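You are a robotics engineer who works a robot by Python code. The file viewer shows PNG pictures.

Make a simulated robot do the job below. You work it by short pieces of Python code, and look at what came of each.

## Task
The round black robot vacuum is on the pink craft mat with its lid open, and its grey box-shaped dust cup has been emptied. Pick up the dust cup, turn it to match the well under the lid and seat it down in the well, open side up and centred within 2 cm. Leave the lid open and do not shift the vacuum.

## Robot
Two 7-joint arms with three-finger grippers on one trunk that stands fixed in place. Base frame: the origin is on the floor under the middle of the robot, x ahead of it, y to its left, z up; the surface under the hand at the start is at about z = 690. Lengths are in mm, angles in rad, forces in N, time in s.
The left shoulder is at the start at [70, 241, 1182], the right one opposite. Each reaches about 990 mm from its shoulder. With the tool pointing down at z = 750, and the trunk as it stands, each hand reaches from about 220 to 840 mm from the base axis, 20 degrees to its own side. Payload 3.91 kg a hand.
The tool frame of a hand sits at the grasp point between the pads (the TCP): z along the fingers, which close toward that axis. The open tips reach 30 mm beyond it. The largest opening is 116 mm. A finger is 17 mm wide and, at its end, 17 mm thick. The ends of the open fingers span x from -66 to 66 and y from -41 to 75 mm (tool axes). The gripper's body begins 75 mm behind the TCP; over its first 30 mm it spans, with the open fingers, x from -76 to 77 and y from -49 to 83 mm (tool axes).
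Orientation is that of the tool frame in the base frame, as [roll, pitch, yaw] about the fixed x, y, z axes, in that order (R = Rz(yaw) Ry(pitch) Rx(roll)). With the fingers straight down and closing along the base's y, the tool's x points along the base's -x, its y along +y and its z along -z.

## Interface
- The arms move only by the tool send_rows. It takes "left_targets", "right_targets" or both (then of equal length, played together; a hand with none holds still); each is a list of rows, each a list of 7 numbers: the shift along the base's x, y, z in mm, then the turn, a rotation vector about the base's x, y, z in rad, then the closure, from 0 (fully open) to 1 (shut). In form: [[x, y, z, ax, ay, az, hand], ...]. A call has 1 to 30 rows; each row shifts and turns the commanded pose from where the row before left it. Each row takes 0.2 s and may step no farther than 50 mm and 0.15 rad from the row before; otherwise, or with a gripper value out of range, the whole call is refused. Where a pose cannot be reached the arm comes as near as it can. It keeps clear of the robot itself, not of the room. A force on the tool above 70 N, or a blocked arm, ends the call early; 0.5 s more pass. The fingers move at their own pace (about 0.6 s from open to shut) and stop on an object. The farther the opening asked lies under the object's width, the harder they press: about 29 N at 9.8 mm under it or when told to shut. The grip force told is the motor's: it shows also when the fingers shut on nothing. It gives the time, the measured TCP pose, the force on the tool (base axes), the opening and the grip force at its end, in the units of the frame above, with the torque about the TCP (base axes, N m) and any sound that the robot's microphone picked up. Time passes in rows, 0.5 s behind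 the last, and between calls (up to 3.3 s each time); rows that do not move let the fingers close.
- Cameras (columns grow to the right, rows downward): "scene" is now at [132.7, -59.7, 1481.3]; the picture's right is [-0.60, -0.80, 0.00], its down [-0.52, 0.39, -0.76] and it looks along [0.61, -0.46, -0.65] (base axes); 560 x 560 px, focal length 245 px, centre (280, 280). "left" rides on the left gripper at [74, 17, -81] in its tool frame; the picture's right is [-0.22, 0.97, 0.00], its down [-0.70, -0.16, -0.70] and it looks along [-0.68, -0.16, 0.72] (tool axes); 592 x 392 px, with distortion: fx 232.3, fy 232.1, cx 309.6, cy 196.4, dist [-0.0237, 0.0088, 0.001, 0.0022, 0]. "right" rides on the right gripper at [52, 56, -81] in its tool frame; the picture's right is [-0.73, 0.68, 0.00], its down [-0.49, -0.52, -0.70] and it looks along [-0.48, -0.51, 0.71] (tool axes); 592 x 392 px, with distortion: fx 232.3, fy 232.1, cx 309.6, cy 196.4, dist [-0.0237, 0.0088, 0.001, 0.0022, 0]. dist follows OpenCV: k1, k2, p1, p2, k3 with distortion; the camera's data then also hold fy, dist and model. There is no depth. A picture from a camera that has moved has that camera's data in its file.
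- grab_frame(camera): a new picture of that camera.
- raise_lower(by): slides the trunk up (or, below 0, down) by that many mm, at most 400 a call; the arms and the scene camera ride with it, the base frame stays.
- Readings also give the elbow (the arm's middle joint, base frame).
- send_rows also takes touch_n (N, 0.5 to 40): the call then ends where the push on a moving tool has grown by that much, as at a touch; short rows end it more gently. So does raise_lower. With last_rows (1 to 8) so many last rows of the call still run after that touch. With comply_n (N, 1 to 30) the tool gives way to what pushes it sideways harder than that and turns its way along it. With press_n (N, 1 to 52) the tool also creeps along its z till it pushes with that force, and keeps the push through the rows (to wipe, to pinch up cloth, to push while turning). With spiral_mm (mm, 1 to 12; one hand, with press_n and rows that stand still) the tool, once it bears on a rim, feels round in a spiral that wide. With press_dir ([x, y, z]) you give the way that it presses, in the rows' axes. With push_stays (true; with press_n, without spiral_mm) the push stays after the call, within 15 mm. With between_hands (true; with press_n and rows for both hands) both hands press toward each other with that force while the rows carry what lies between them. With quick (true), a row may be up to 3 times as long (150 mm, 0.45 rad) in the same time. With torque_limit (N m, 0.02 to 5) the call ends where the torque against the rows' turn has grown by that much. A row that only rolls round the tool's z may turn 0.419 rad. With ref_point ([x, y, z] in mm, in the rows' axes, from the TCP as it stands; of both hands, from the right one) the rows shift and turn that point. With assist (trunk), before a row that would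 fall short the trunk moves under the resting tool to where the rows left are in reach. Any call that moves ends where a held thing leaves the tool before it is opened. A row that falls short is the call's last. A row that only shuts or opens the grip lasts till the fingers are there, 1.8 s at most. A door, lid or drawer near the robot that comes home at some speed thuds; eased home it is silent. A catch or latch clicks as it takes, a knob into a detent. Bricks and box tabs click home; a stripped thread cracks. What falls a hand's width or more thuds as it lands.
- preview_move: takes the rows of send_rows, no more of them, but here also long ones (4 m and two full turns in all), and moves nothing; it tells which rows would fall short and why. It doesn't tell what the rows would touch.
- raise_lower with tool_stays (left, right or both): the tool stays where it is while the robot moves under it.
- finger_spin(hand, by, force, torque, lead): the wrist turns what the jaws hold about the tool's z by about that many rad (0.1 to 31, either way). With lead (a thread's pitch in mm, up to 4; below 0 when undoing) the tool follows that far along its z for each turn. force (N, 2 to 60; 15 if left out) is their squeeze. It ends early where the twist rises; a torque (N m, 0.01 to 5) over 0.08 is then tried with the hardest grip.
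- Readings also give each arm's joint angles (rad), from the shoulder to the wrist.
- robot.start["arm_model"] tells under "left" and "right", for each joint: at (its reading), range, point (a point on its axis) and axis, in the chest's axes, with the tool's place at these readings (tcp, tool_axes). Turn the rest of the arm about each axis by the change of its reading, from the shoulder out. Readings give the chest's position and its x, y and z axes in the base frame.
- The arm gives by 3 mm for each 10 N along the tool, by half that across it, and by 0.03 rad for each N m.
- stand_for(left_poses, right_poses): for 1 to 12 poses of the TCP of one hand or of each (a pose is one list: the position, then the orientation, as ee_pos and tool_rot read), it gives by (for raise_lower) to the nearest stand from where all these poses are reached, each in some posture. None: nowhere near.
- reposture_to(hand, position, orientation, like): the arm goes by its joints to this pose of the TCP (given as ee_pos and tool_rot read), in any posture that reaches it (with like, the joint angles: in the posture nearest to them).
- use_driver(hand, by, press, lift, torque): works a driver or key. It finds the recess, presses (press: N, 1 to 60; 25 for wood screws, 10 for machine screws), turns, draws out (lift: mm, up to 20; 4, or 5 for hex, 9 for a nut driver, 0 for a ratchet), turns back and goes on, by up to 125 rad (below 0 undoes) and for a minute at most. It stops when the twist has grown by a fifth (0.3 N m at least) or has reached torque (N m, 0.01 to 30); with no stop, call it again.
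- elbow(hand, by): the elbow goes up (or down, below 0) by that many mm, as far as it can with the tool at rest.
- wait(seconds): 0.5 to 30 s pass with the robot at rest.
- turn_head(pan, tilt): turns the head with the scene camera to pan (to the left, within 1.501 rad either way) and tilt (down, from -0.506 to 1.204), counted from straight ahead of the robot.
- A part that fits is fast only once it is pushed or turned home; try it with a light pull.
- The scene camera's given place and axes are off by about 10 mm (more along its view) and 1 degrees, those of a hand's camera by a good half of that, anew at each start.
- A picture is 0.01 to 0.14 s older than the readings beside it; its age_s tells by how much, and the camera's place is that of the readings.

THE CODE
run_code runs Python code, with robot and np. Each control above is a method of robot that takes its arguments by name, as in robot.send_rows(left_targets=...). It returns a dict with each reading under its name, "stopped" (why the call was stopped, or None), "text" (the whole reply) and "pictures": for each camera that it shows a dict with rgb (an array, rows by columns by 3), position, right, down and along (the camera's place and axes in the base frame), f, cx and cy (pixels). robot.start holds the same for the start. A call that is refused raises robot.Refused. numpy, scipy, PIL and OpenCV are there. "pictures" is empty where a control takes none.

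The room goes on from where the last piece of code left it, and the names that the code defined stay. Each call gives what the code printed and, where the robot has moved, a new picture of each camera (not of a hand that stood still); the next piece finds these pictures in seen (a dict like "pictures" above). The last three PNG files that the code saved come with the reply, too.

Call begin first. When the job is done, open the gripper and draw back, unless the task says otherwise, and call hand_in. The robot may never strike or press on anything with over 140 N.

Request:
begin()

```text
The code runs in /workdir/runs/start0.
t: 0.0
left_ee_pos: [661.3, -15.8, 1029.7]
left_tool_rot: [-3.141, 0.0, -3.14]
left_force: [-0.7, 0.1, -0.5]
left_ft_torque: [0.03, 0.04, -0.01]
left_gripper_width: 115.9
left_finger_force: 0.1
left_joint angles: [2.306, -0.084, 0.569, 1.3, -0.047, -1.295, 1.012]
left_elbow: [358.3, 192.2, 1408.4]
right_ee_pos: [362.1, -429.1, 985.7]
right_tool_rot: [3.14, -0.001, -3.141]
right_force: [-0.3, 0.2, -0.3]
right_ft_torque: [-0.03, 0.01, 0.0]
right_gripper_width: 115.9
right_finger_force: 0.0
right_joint angles: [2.618, -0.284, -0.773, 2.379, -2.492, 0.874, 1.557]
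right_elbow: [269.7, -158.0, 1483.7]
trunk travel left (down, up): [-719.0, 121.0]
chest position: [5.2, -0.5, 1181.4]
chest axes: [[1.0, 0.0, -0.0039], [0.0, 1.0, 0.0009], [0.0039, -0.0009, 1.0]]
head pan, tilt: [-0.649, 0.7]
at 0 s; pictures: scene, right, left
```

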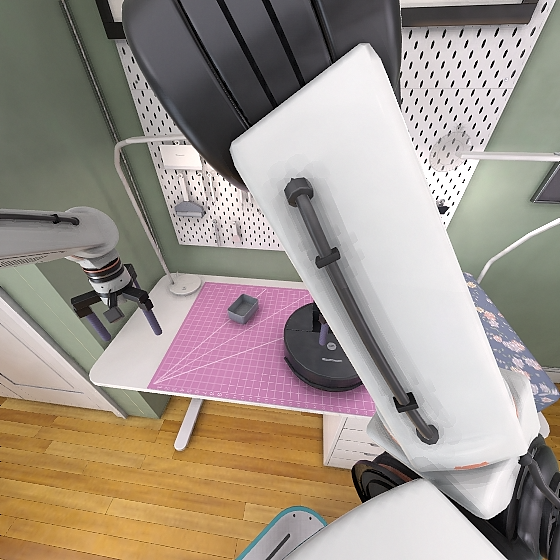

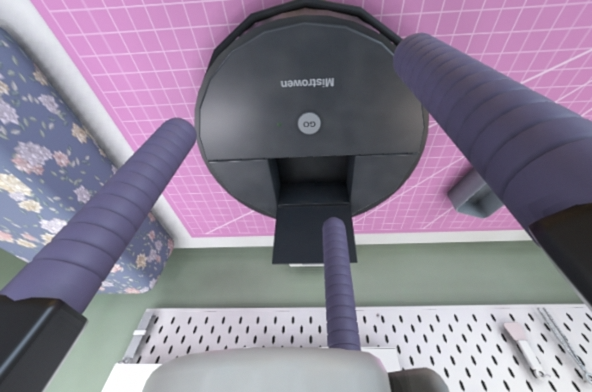

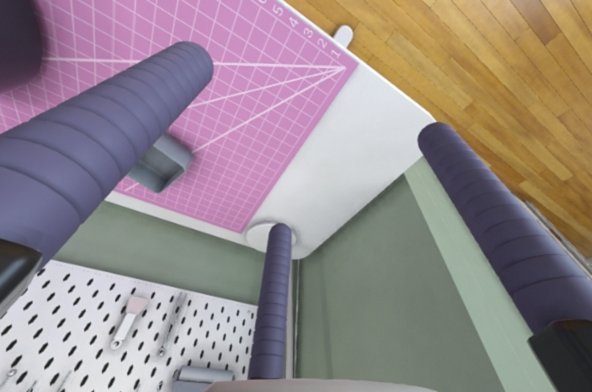

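```python
import cv2, pickle
from PIL import Image
s=robot.start
print(s.keys())
for k,p in s['pictures'].items():
    print(k,{a:(b if a!='rgb' else b.shape) for a,b in p.items()})
print(s['arm_model'])
def save(p,name,box=None,sc=2):
    im=Image.fromarray(p['rgb'])
    if box: im=im.crop(box)
    im=im.resize((int(im.width*sc),int(im.height*sc)),Image.BICUBIC); im.save(name)
save(s['pictures']['scene'],'a.png',(140,240,420,440),4)
save(s['pictures']['right'],'b.png',None,2.5)
save(s['pictures']['left'],'c.png',None,2)
```

```text
dict_keys(['stopped', 'text', 't', 'left_ee_pos', 'left_tool_rot', 'left_force', 'left_ft_torque', 'left_gripper_width', 'left_finger_force', 'left_joint angles', 'left_elbow', 'right_ee_pos', 'right_tool_rot', 'right_force', 'right_ft_torque', 'right_gripper_width', 'right_finger_force', 'right_joint angles', 'right_elbow', 'trunk travel left (down, up)', 'chest position', 'chest axes', 'head pan, tilt', 'pictures', 'arm_model'])
scene {'position': array([ 132.7,  -59.7, 1481.3]), 'right': array([-0.6047, -0.7964,  0.0016]), 'down': array([-0.516 ,  0.3902, -0.7625]), 'along': array([ 0.6067, -0.4619, -0.647 ]), 'f': 244.7, 'cx': 280.0, 'cy': 280.0, 'age_s': 0.091, 'rgb': (560, 560, 3)}
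right {'position': array([ 310. , -373.4, 1067.4]), 'right': array([0.732 , 0.6813, 0.001 ]), 'down': array([ 0.4871, -0.5243,  0.6985]), 'along': array([ 0.4763, -0.5109, -0.7156]), 'f': 232.3, 'cx': 309.6, 'cy': 196.4, 'fy': 232.1, 'dist': array([-0.0237,  0.0088,  0.001 ,  0.0022,  0.    ]), 'model': 'radial', 'age_s': 0.095, 'rgb': (392, 592, 3)}
left {'position': array([5.8650e+02, 3.0000e-01, 1.1116e+03]), 'right': array([2.239e-01, 9.747e-01, 9.000e-04]), 'down': array([ 0.6958, -0.1606,  0.7   ]), 'along': array([ 0.6824, -0.156 , -0.7142]), 'f': 232.3, 'cx': 309.6, 'cy': 196.4, 'fy': 232.1, 'dist': array([-0.0237,  0.0088,  0.001 ,  0.0022,  0.    ]), 'model': 'radial', 'age_s': 0.089, 'rgb': (392, 592, 3)}
{'left': {'at': [2.30628, -0.08395, 0.5688, 1.3001, -0.04625, -1.29451, 1.01247], 'range': [[-1.15192, 2.96706], [-0.40143, 2.56563], [-2.56563, 2.56563], [0.03491, 2.51327], [-2.86234, 2.86234], [-2.86234, 2.86234], [-3.00197, 3.00197]], 'point': [[65.4, 166.2, 0.5], [65.4, 242.1, 0.4], [147.2, 232.8, 75.0], [355.3, 193.8, 227.7], [462.5, 128.4, 198.4], [651.2, -14.8, 79.3], [651.6, -14.8, 24.3]], 'axis': [[0.0, -1.0, 0.0009], [-0.6738, 0.0007, 0.7389], [-0.7363, 0.0833, -0.6715], [0.4152, 0.8392, -0.3511], [-0.7117, 0.5401, 0.4492], [-0.7378, -0.4583, 0.4955], [-0.0069, 0.001, 1.0]], 'slides': [False, False, False, False, False, False, False], 'tcp': [652.8, -15.0, -145.7], 'tool_axes': [[-1.0, -0.0001, -0.0069], [-0.0001, 1.0, -0.001], [0.0069, -0.001, -1.0]]}, 'right': {'at': [2.61782, -0.28466, -0.77248, 2.37853, -2.49181, 0.87389, 1.55753], 'range': [[-1.15192, 2.96706], [-0.40143, 2.56563], [-2.56563, 2.56563], [0.03491, 2.51327], [-2.86234, 2.86234], [-2.86234, 2.86234], [-3.00197, 3.00197]], 'point': [[65.4, -164.0, 0.8], [65.4, -239.9, 0.8], [118.3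, -208.6, 93.3], [265.3, -157.5, 303.0], [311.9, -250.1, 226.3], [352.3, -426.8, 32.9], [352.7, -426.9, -22.1]], 'axis': [[0.0, -1.0, 0.0009], [0.8678, -0.0005, -0.4968], [0.4768, 0.2816, 0.8327], [0.5058, 0.6868, -0.5219], [0.1523, -0.6666, -0.7297], [0.8697, -0.0116, -0.4934], [0.0078, -0.0009, -1.0]], 'slides': [False, False, False, False, False, False, False], 'tcp': [354.0, -427.0, -192.1], 'tool_axes': [[-1.0, -0.0005, -0.0078], [-0.0005, 1.0, -0.0009], [0.0078, -0.0009, -1.0]]}}
at 0 s; pictures: a.png, b.png, c.png
```

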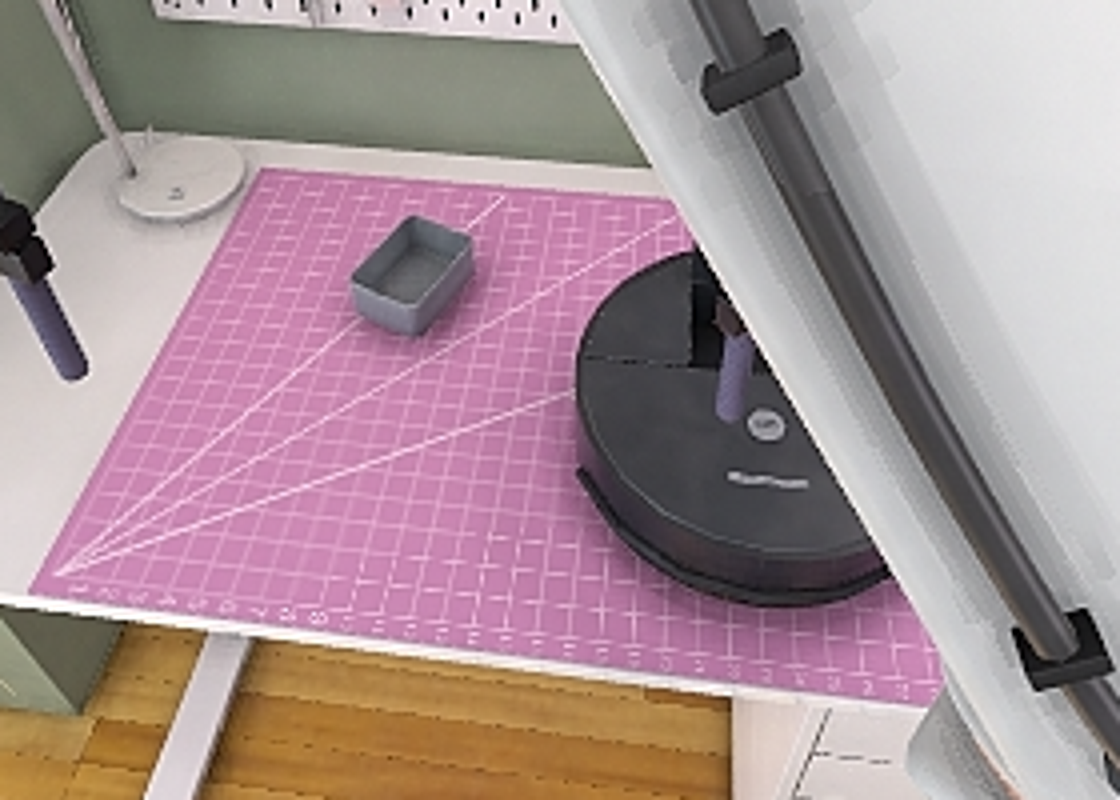

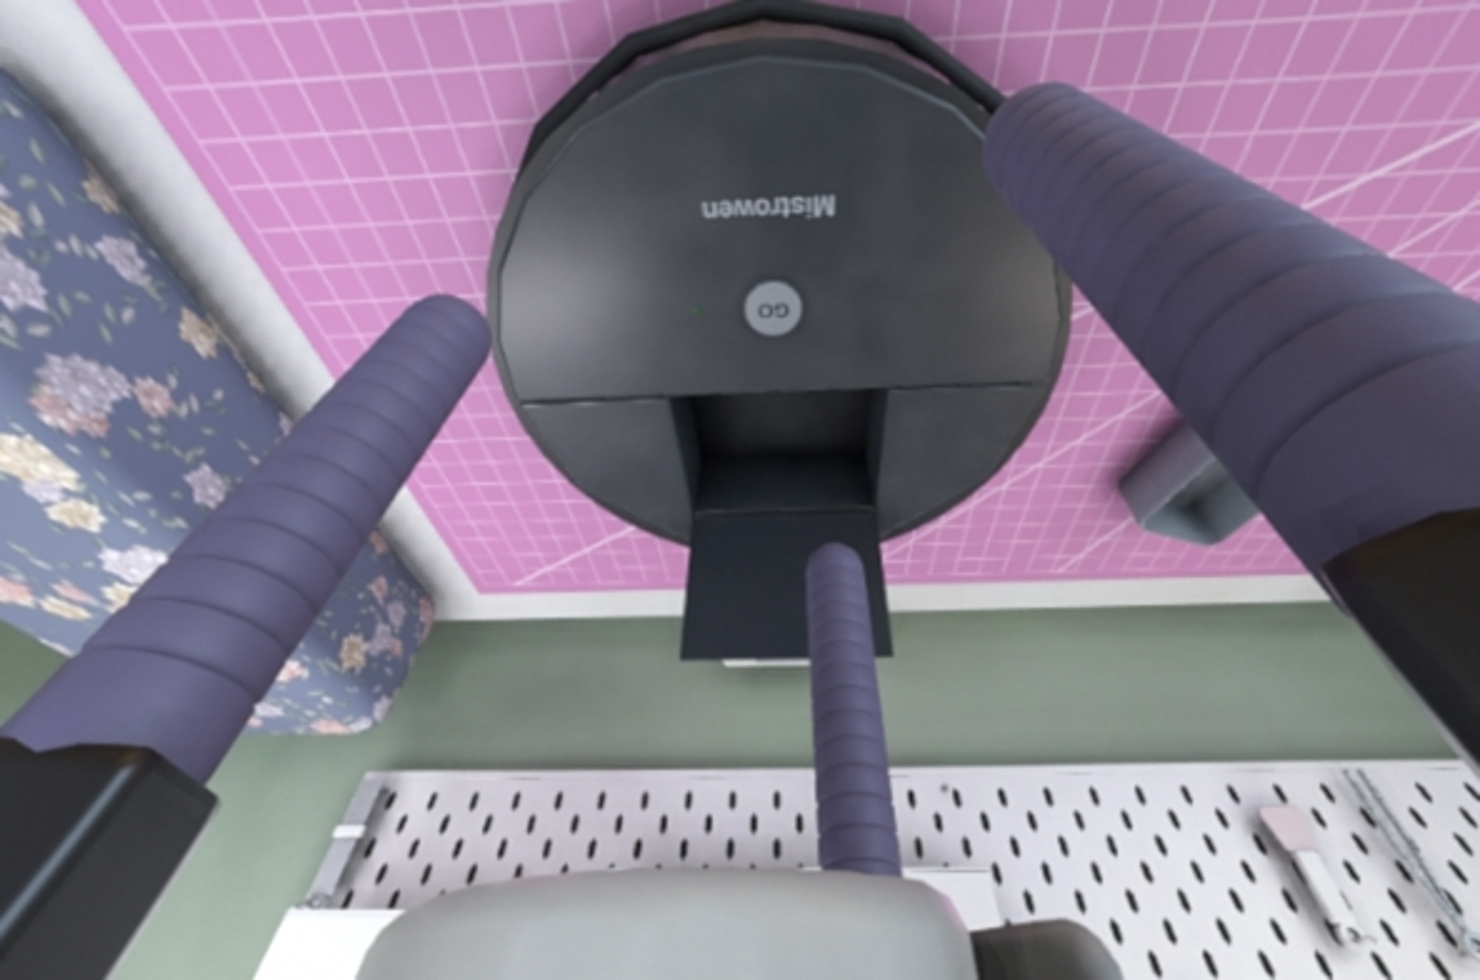

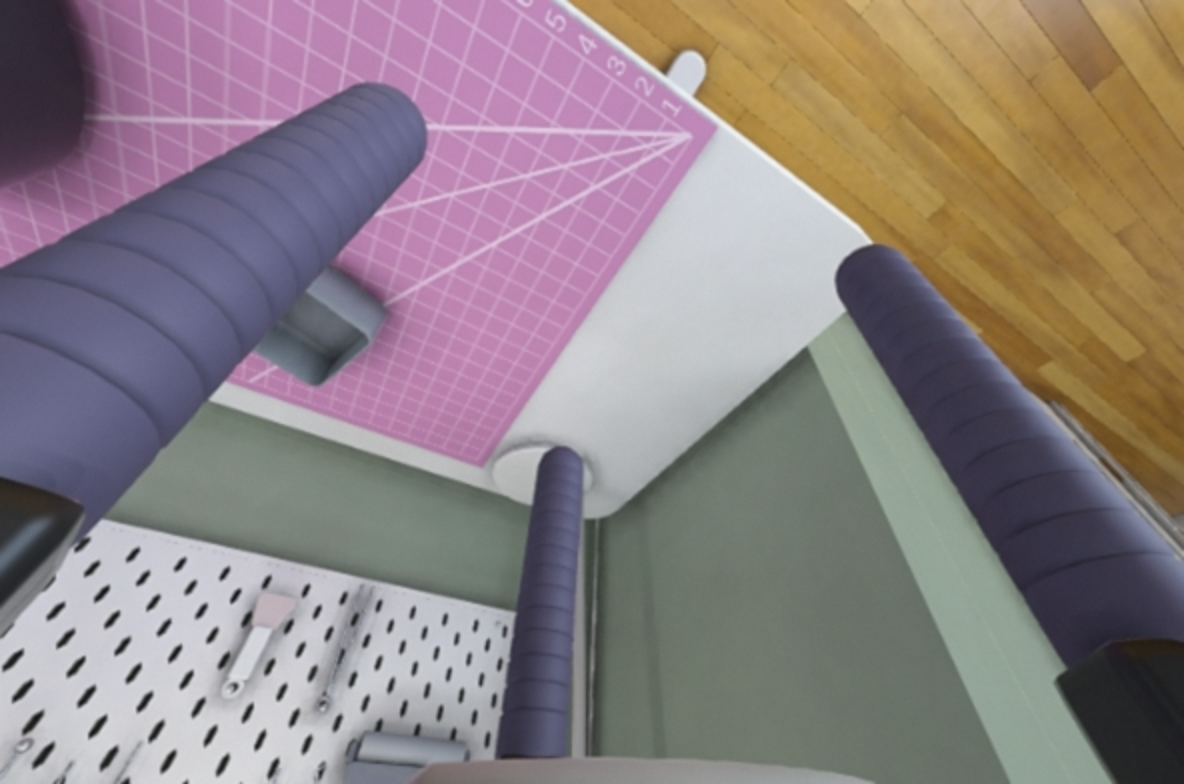

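```python
from scipy.spatial.transform import Rotation as Rot
np.set_printoptions(precision=3,suppress=True)
def ray(p,u,v):
    if 'dist' in p:
        K=np.array([[p['f'],0,p['cx']],[0,p['fy'],p['cy']],[0,0,1]])
        x,y=cv2.undistortPoints(np.array([[[u,v]]],float),K,np.array(p['dist']))[0,0]
    else:
        x,y=(u-p['cx'])/p['f'],(v-p['cy'])/p['f']
    d=p['along']+x*p['right']+y*p['down']
    return np.array(p['position'],float),d/np.linalg.norm(d)
def hit(p,u,v,z):
    o,d=ray(p,u,v); return o+d*(z-o[2])/d[2]
def proj(p,P):
    q=np.asarray(P,float)-p['position']
    c=np.array([q@p['right'],q@p['down'],q@p['along']])
    if 'dist' in p:
        K=np.array([[p['f'],0,p['cx']],[0,p['fy'],p['cy']],[0,0,1]])
        return cv2.projectPoints(c[None],np.zeros(3),np.zeros(3),K,np.array(p['dist']))[0][0,0]
    return np.array([p['cx']+p['f']*c[0]/c[2],p['cy']+p['f']*c[1]/c[2]])
def tri(obs):
    A=np.zeros((3,3));b=np.zeros(3);rs=[]
    for p,u,v in obs:
        o,d=ray(p,u,v);M=np.eye(3)-np.outer(d,d);A+=M;b+=M@o;rs.append((o,d))
    X=np.linalg.solve(A,b)
    return X,[round(float(np.linalg.norm(np.cross(X-o,d))),1) for o,d in rs]
P0=s['pictures']
S,R0,L0=P0['scene'],P0['right'],P0['left']
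for (u,v) in [(413,216),(472,235),(414,305),(352,280)]:
    print('cup',hit(S,140+u/4,240+v/4,735))
print('cup bottom',hit(S,140+412/4,240+336/4,690))
print('GO',tri([(S,140+766/4,240+425/4),(R0,773/2.5,308/2.5)]))
print('mat far left',tri([(S,140+262/4,240+169/4),(L0,484/2,466/2)]))
print('mat near left',tri([(S,140+30/4,240+592/4),(L0,717/2,125/2)]))
print('cup corner',tri([(S,140+413/4,240+216/4),(L0,318/2,385/2),(R0,1210/2.5,545/2.5)]))
for (u,v) in [(668,398),(888,390),(876,510),(694,512)]:
    print('well',hit(R0,u/2.5,v/2.5,780))
```

```text
cup [ 854.294 -405.343  735.   ]
cup [ 790.107 -440.905  735.   ]
cup [ 741.816 -339.788  735.   ]
cup [ 809.61  -306.333  735.   ]
cup bottom [ 743.416 -333.422  690.   ]
GO (array([ 393.857, -463.291,  824.124]), [0.5, 0.5])
mat far left (array([1084.088, -320.304,  693.748]), [3.5, 3.5])
mat near left (array([714.085,  56.73 , 671.1  ]), [0.1, 0.1])
cup corner (array([ 847.336, -398.689,  744.212]), [3.0, 2.9, 3.0])
well [ 401.617 -564.771  780.   ]
well [ 493.708 -471.49   780.   ]
well [ 567.588 -542.895  780.   ]
well [ 473.573 -633.083  780.   ]
at 0 s; pictures: none, as the robot has not moved
```

```python
last=dict(s)
def upd(r):
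    global last
    last.update({k:v for k,v in r.items() if k!='pictures'}); return r
def pose(h):
    return np.array(last[h+'_ee_pos'],float),Rot.from_euler('xyz',last[h+'_tool_rot'])
grip={'left':0.0,'right':0.0}
def mkrows(h,pos=None,R=None,g=None,step=30,astep=0.1,n=None):
    p0,R0_=pose(h)
    d=np.zeros(3) if pos is None else np.array(pos,float)-p0
    w=np.zeros(3) if R is None else (R*R0_.inv()).as_rotvec()
    if n is None: n=max(1,int(np.ceil(max(np.linalg.norm(d)/step,np.linalg.norm(w)/astep))))
    gg=grip[h] if g is None else g
    return [list(map(float,[*(d/n),*(w/n),gg])) for i in range(n)]
def brief(r,h):
    print('stopped:',r.get('stopped'),'| pos',r[h+'_ee_pos'],'rot',r[h+'_tool_rot'],'F',r[h+'_force'],'T',r[h+'_ft_torque'],'w',r[h+'_gripper_width'],'ff',r[h+'_finger_force'])
def move(h,pos=None,R=None,g=None,step=30,astep=0.1,n=None,**kw):
    rows=mkrows(h,pos,R,g,step,astep,n)
    if g is not None: grip[h]=g
    for i in range(0,len(rows),30):
        r=upd(robot.send_rows(**{h+'_targets':rows[i:i+30]},**kw))
        if r['stopped']: break
    brief(r,h); return r
def prev(h,pos=None,R=None,step=30,astep=0.1):
    rows=mkrows(h,pos,R,None,step,astep)
    r=robot.preview_move(**{h+'_targets':rows[:30]}); print(r['text']); return r
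def down(yaw):  # yaw=0: tool x along -x, tool y along +y
    return Rot.from_euler('z',yaw)*Rot.from_euler('xyz',[np.pi,0,np.pi])
def grab(c):
    r=robot.grab_frame(camera=c); return r['pictures'][c]
prev('right',[480,-330,990])
r=move('right',[480,-330,990])
print(r['text'])
R1=grab('right'); S1=grab('scene')
save(R1,'b.png',None,2.5)
```

```text
every row is in reach
stopped: None | pos [479.5, -329.8, 989.3] rot [3.14, -0.001, -3.141] F [0.4, 0.4, 0.1] T [-0.01, 0.02, -0.01] w 115.9 ff 0.0
t: 2.4
left_ee_pos: [660.9, -15.3, 1029.7]
left_tool_rot: [3.141, -0.002, -3.14]
left_force: [0.1, 0.7, -0.4]
left_ft_torque: [0.01, 0.0, 0.0]
left_gripper_width: 115.9
left_finger_force: 0.2
left_joint angles: [2.307, -0.084, 0.569, 1.3, -0.045, -1.295, 1.012]
left_elbow: [358.3, 192.2, 1408.4]
right_ee_pos: [479.5, -329.8, 989.3]
right_tool_rot: [3.14, -0.001, -3.141]
right_force: [0.4, 0.4, 0.1]
right_ft_torque: [-0.01, 0.02, -0.01]
right_gripper_width: 115.9
right_finger_force: 0.0
right_joint angles: [2.681, -0.278, -0.393, 2.162, -2.724, 0.852, 2.161]
right_elbow: [256.8, -151.1, 1491.1]
right joints allow a turn about the tool's z of: [0.0, -5.236]
trunk travel left (down, up): [-719.0, 121.0]
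chest position: [5.2, -0.2, 1181.4]
chest axes: [[1.0, 0.0, -0.0041], [0.0, 1.0, 0.0006], [0.0041, -0.0006, 1.0]]
head pan, tilt: [-0.649, 0.7]
at 2 s; pictures: scene, right, b.png
```

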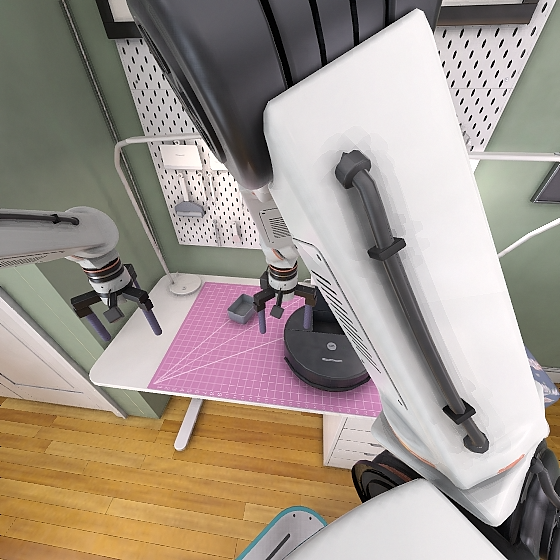

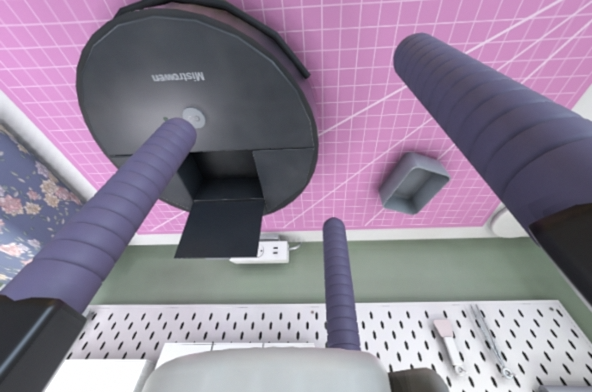

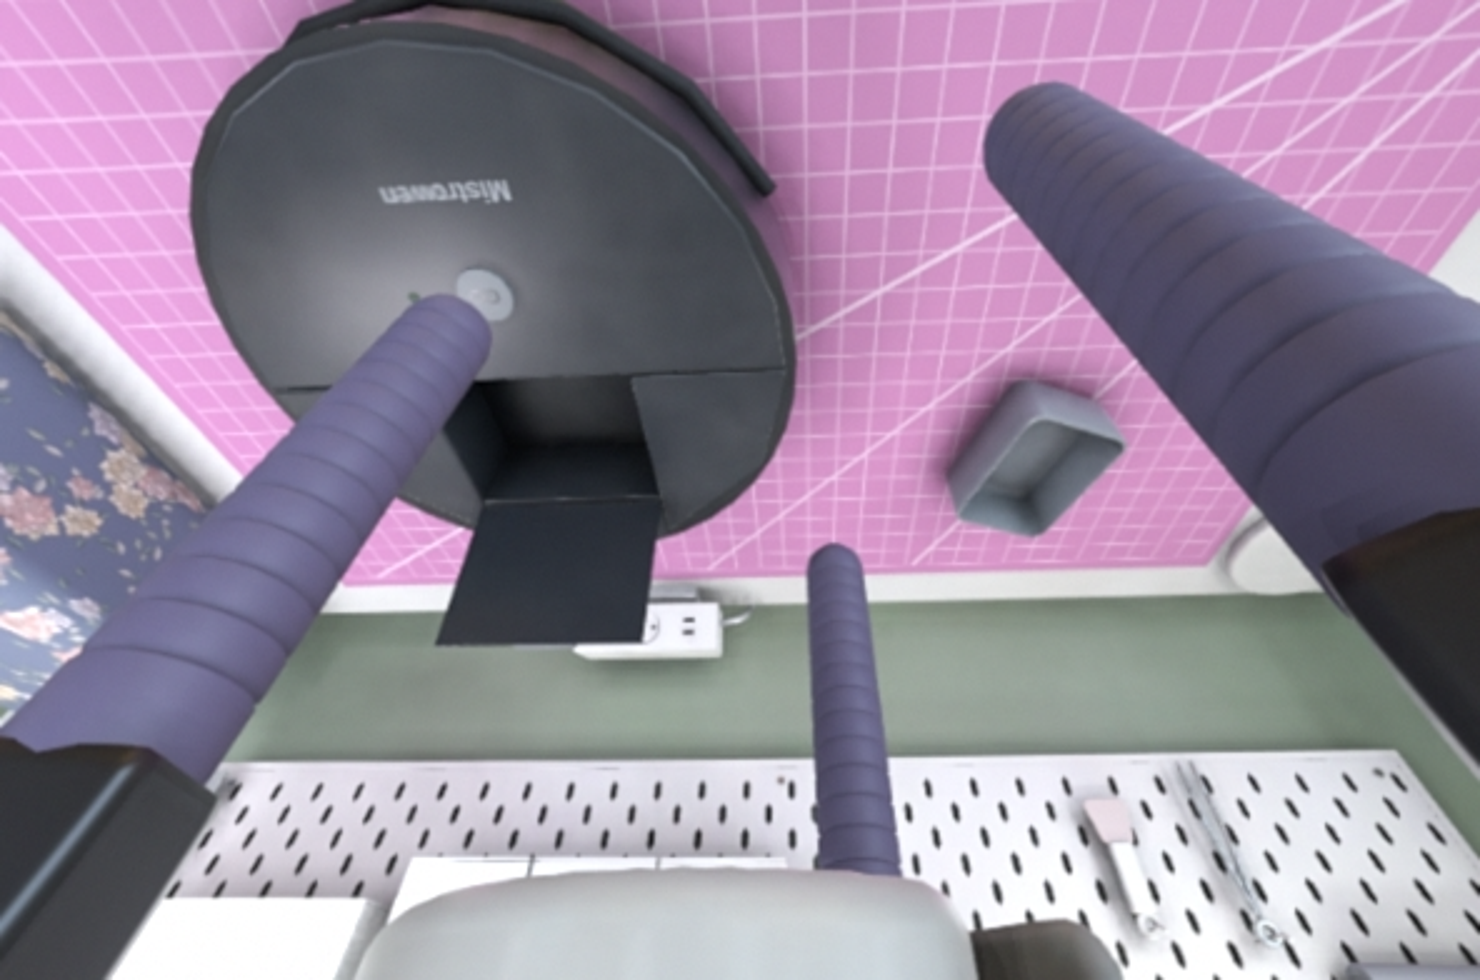

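```python
def T2(n,a,b): 
    X,e=tri([(R0,a[0]/2.5,a[1]/2.5),(R1,b[0]/2.5,b[1]/2.5)]); print(n,X,e); return X
T2('GO',(773,308),(485,295))
T2('well near L',(888,390),(633,377))
T2('well far L',(876,510),(660,497))
T2('well far R',(694,512),(484,501))
T2('lid top L',(892,656),(643,641))
T2('lid top R',(681,659),(437,645))
T2('cup far',(1210,545),(1036,536))
T2('cup right',(1141,526),(958,516))
T2('mat far R',(478,593),(342,586))
def enh(p,name,box,sc=5,g=0.55):
    im=np.array(Image.fromarray(p['rgb']).crop(box).resize(((box[2]-box[0])*sc,(box[3]-box[1])*sc),Image.BICUBIC)).astype(float)/255
    Image.fromarray((np.clip(im**g*1.15,0,1)*255).astype(np.uint8)).save(name)
enh(R0,'a.png',(240,130,390,280),6)
enh(R1,'b.png',(150,130,300,280),6)
enh(R1,'c.png',(360,135,470,230),8,1)
```

```text
GO [ 410.298 -481.788  777.348] [1.3, 1.3]
well near L [ 499.227 -474.821  772.839] [1.1, 1.1]
well far L [ 568.597 -543.605  779.08 ] [0.2, 0.2]
well far R [ 477.88  -639.814  773.54 ] [0.7, 0.7]
lid top L [ 585.571 -561.631  880.856] [0.1, 0.1]
lid top R [ 493.262 -656.588  879.719] [0.3, 0.3]
cup far [ 852.561 -396.739  740.051] [0.8, 0.8]
cup right [ 779.185 -427.059  742.586] [0.6, 0.6]
mat far R [ 430.991 -993.405  683.392] [0.9, 0.9]
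at 2 s; pictures: a.png, b.png, c.png
```

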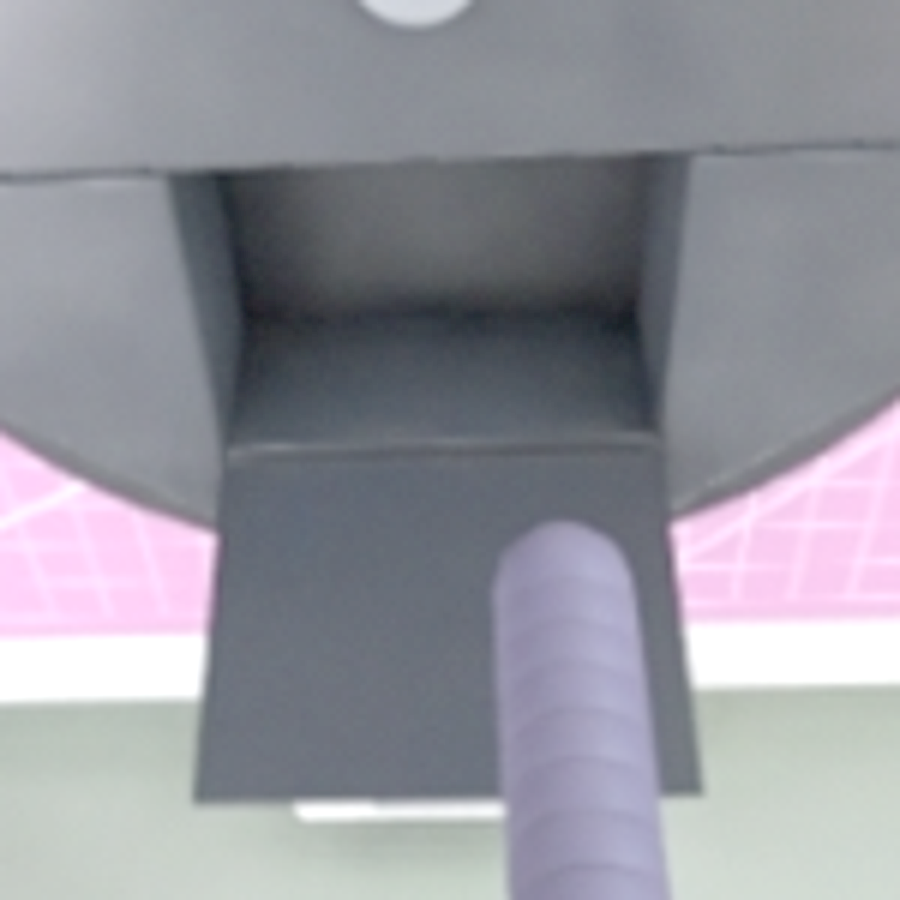

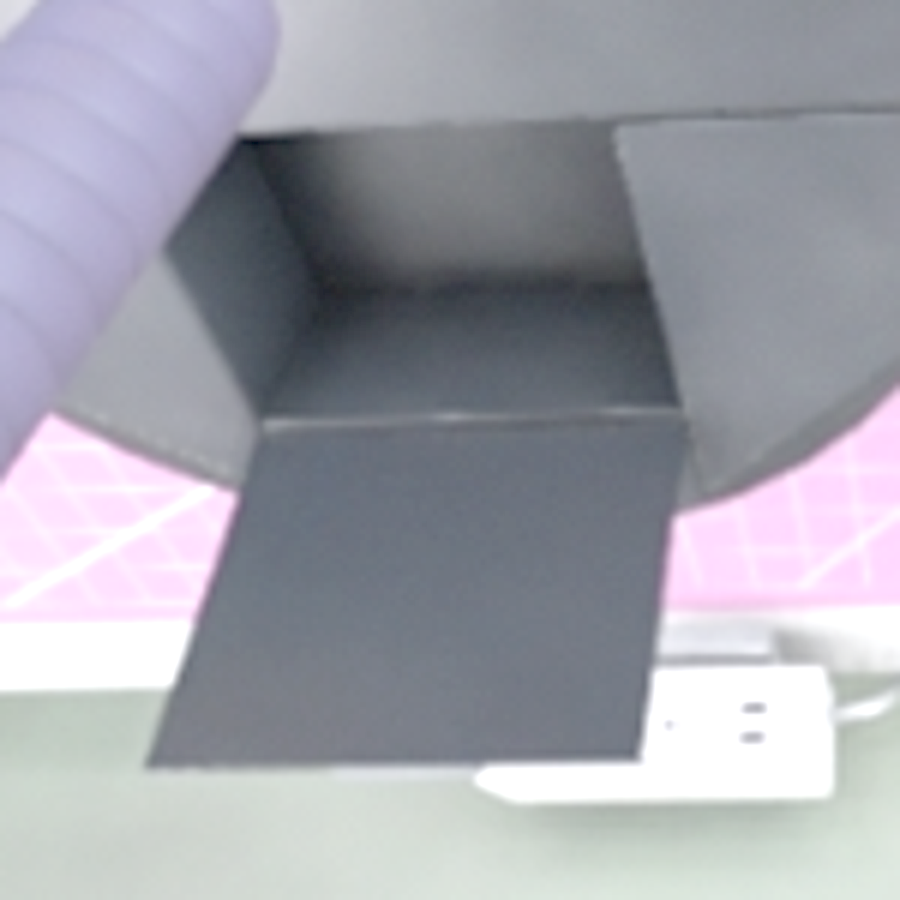

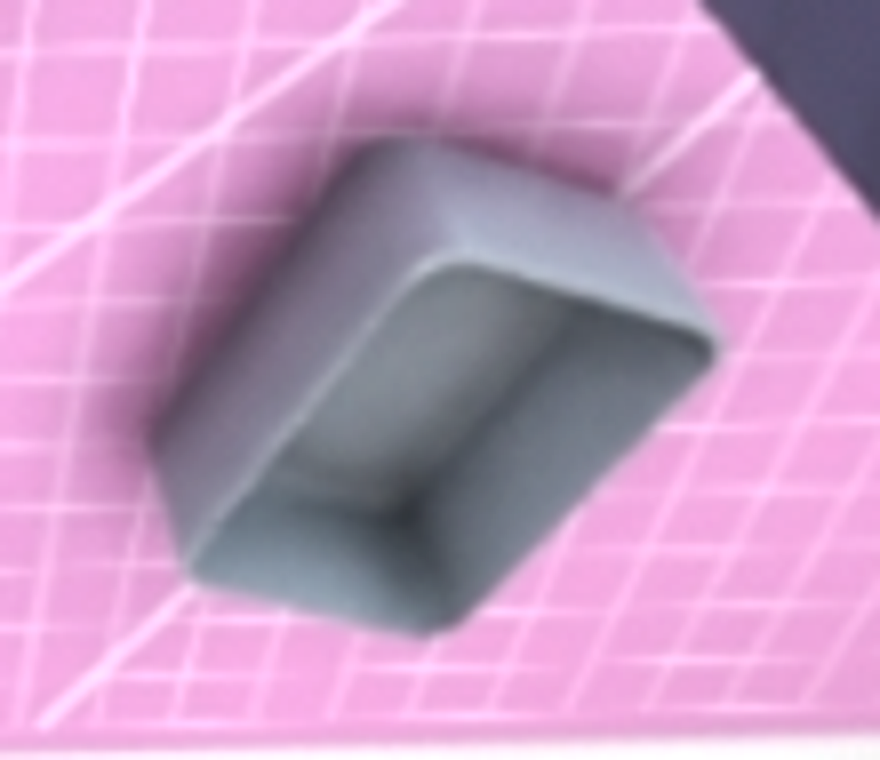

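```python
print('floor far R',tri([(R0,240+243/6,130+318/6),(R1,150+315/6,130+290/6)]))
for (u,v) in [(445,245),(728,345),(435,642),(180,580)]:
    print('cup',hit(R1,360+u/8,135+v/8,741))
def P6(pos,yawdeg): return [*map(float,pos),*map(float,down(np.radians(yawdeg)).as_euler('xyz'))]
r=robot.stand_for(right_poses=[P6([795,-372,735],55.5),P6([795,-372,880],55.5),P6([480,-550,750],-13.3),P6([480,-550,950],-13.3)])
print(r['text'])
prev('right',[700,-350,930],down(np.radians(55.5)))
prev('right',[795,-372,880],down(np.radians(55.5)))
prev('right',[795,-372,735],down(np.radians(55.5)));
```

```text
floor far R (array([ 473.649, -633.357,  720.435]), [0.2, 0.2])
cup [ 734.997 -327.91   741.   ]
cup [ 809.514 -297.653  741.   ]
cup [ 854.967 -398.523  741.   ]
cup [ 783.407 -431.319  741.   ]
by: None
every row is in reach
every row is in reach
every row is in reach
at 2 s; pictures: scene
```

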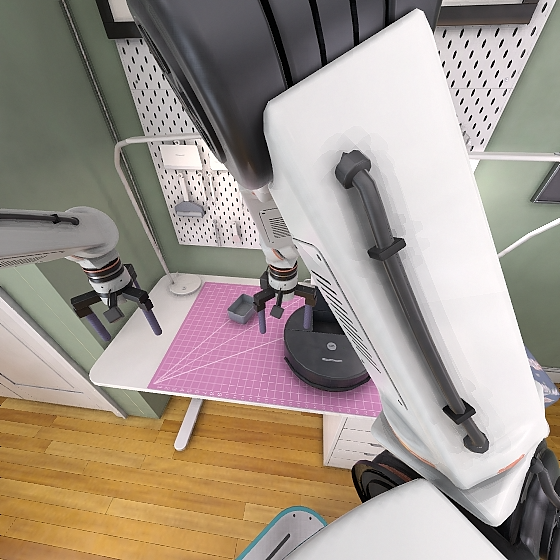

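```python
for p_ in [P6([795,-372,735],55.5),P6([795,-372,880],55.5),P6([480,-550,750],-13.3),P6([480,-550,950],-13.3)]:
    print(p_[:3],robot.stand_for(right_poses=[p_])['text'])
r=move('right',[700,-350,900],down(np.radians(55.5)))
print(r['text'])
R2=grab('right'); S2=grab('scene'); L2=grab('left')
save(R2,'b.png',None,2.5); save(S2,'a.png',(160,200,400,400),5); save(L2,'c.png',None,2)
```

```text
[795.0, -372.0, 735.0] by: None
[795.0, -372.0, 880.0] by: None
[480.0, -550.0, 750.0] by: 0.0
[480.0, -550.0, 950.0] by: 0.0
stopped: None | pos [698.3, -349.8, 900.2] rot [-3.138, 0.004, -2.171] F [-1.0, 1.0, 0.1] T [-0.01, 0.0, 0.0] w 115.9 ff 0.1
t: 4.9
left_ee_pos: [660.8, -16.9, 1030.5]
left_tool_rot: [3.141, -0.002, -3.14]
left_force: [0.2, 0.2, 0.3]
left_ft_torque: [0.0, -0.01, 0.04]
left_gripper_width: 115.9
left_finger_force: 0.0
left_joint angles: [2.313, -0.084, 0.569, 1.306, -0.045, -1.295, 1.014]
left_elbow: [358.3, 194.7, 1410.0]
right_ee_pos: [698.3, -349.8, 900.2]
right_tool_rot: [-3.138, 0.004, -2.171]
right_force: [-1.0, 1.0, 0.1]
right_ft_torque: [-0.01, 0.0, 0.0]
right_gripper_width: 115.9
right_finger_force: 0.1
right_joint angles: [2.075, -0.206, -0.55, 1.353, -2.712, 1.112, 1.278]
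right_elbow: [406.9, -182.9, 1332.4]
right joints allow a turn about the tool's z of: [1.745, -4.363]
trunk travel left (down, up): [-719.0, 121.0]
chest position: [4.3, -0.9, 1179.2]
chest axes: [[1.0, 0.0, -0.0046], [0.0, 1.0, 0.0007], [0.0046, -0.0007, 1.0]]
head pan, tilt: [-0.649, 0.7]
at 5 s; pictures: scene, right, b.png, a.png, c.png
```

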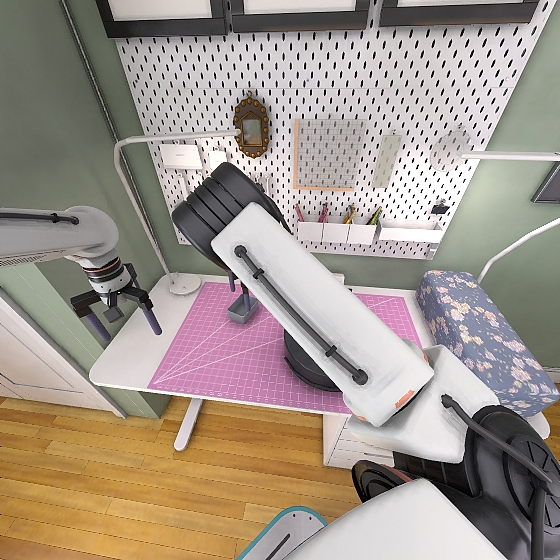

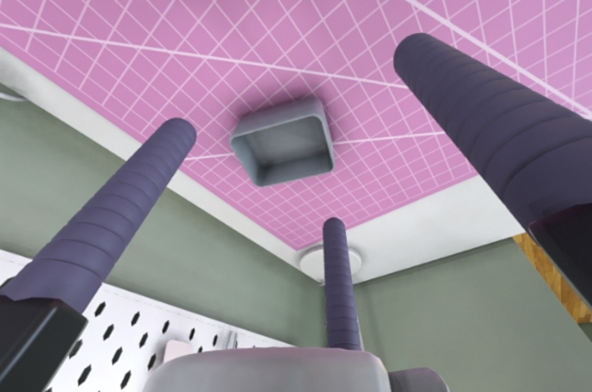

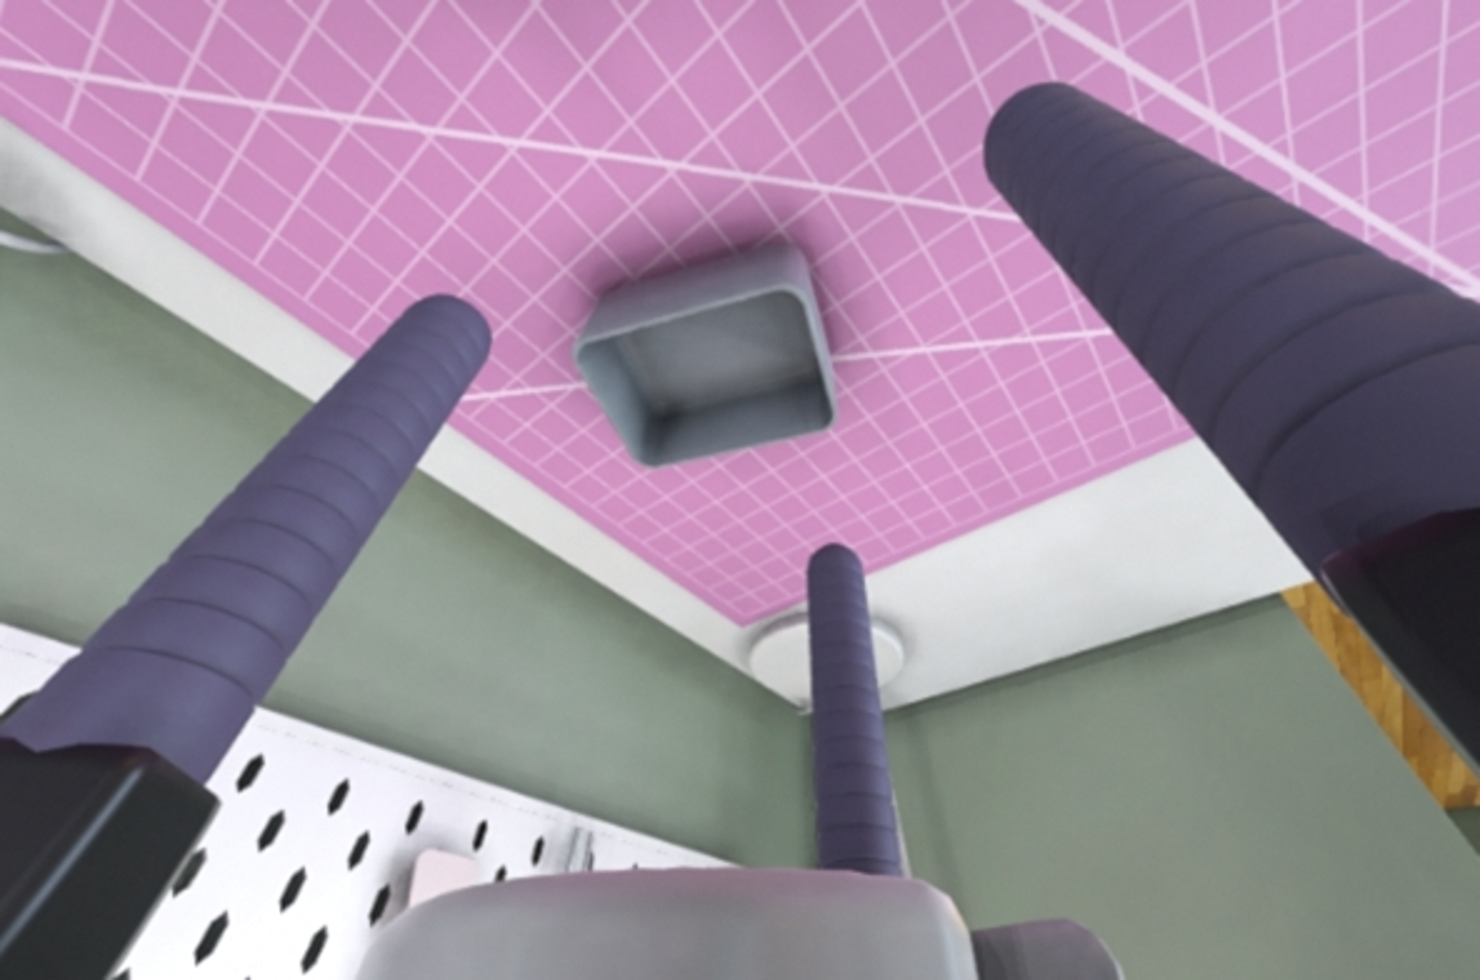

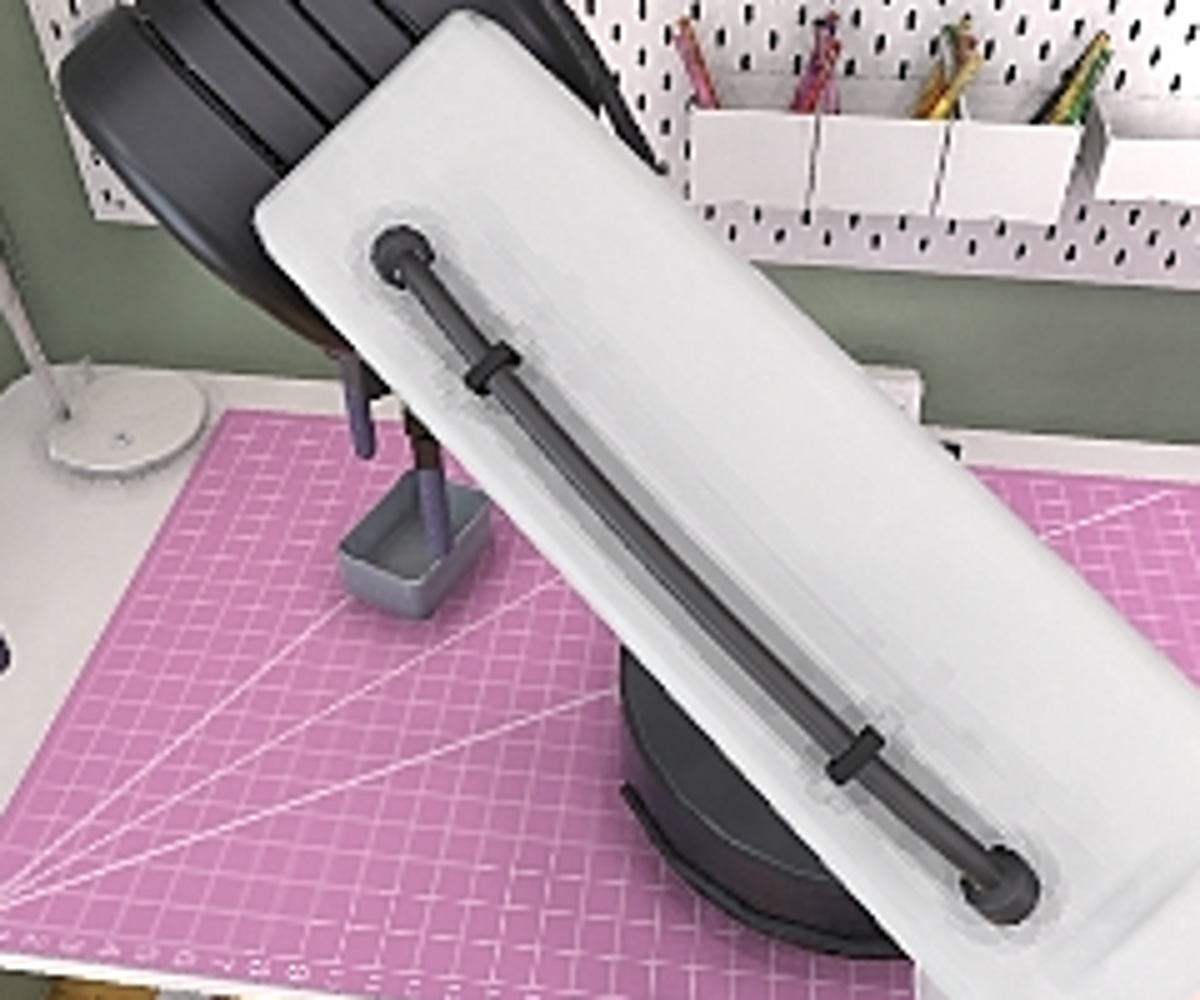

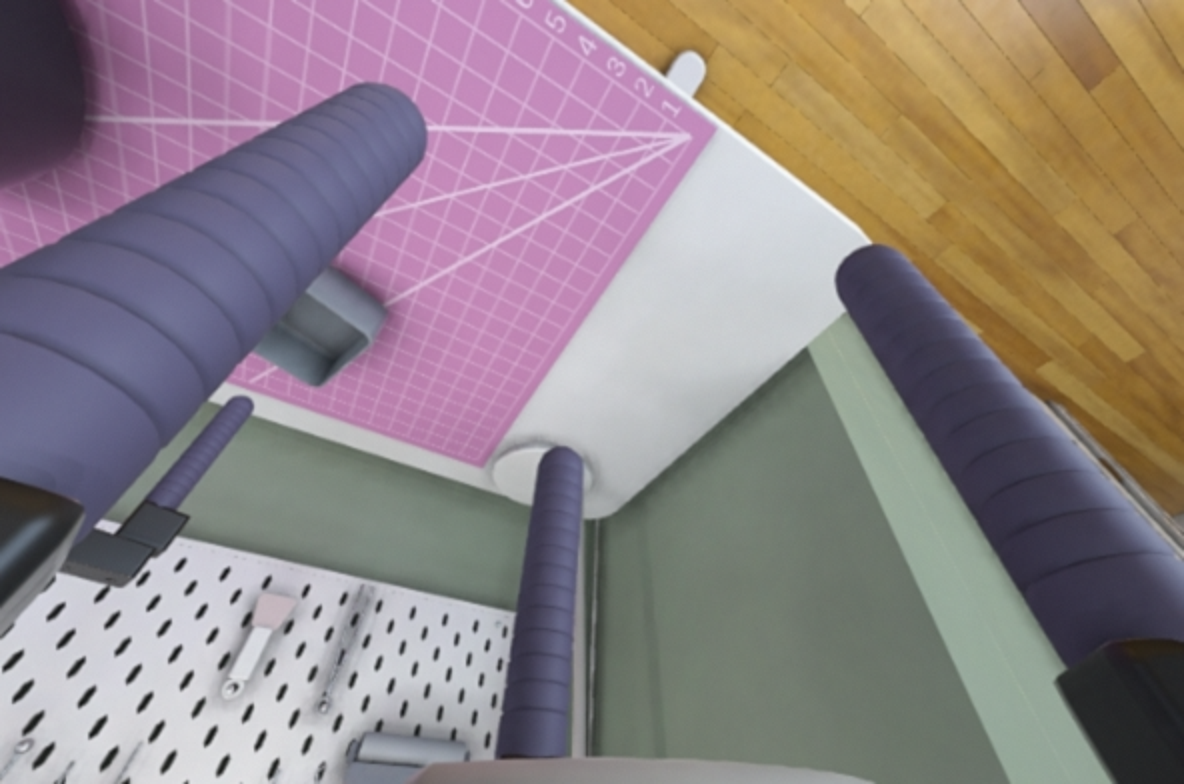

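```python
prev('left',None,down(np.radians(-80)))
r=move('left',None,down(np.radians(-80)))
r=move('right',None,None,g=0.65,n=5)
R3=grab('right'); L3=grab('left')
save(L3,'c.png',None,2.5)
enh(R2,'a.png',(220,85,350,200),8,0.9)
save(R3,'b.png',None,2)
```

```text
every row is in reach
stopped: None | pos [659.2, -15.4, 1030.8] rot [-3.134, 0.002, 1.746] F [0.0, -0.3, 0.1] T [0.03, 0.03, -0.01] w 115.9 ff 0.0
stopped: None | pos [699.2, -349.1, 899.4] rot [-3.139, 0.003, -2.174] F [0.5, -0.1, -0.3] T [0.0, 0.0, -0.01] w 40.7 ff 0.0
at 11 s; pictures: scene, right, left, c.png, a.png, b.png
```

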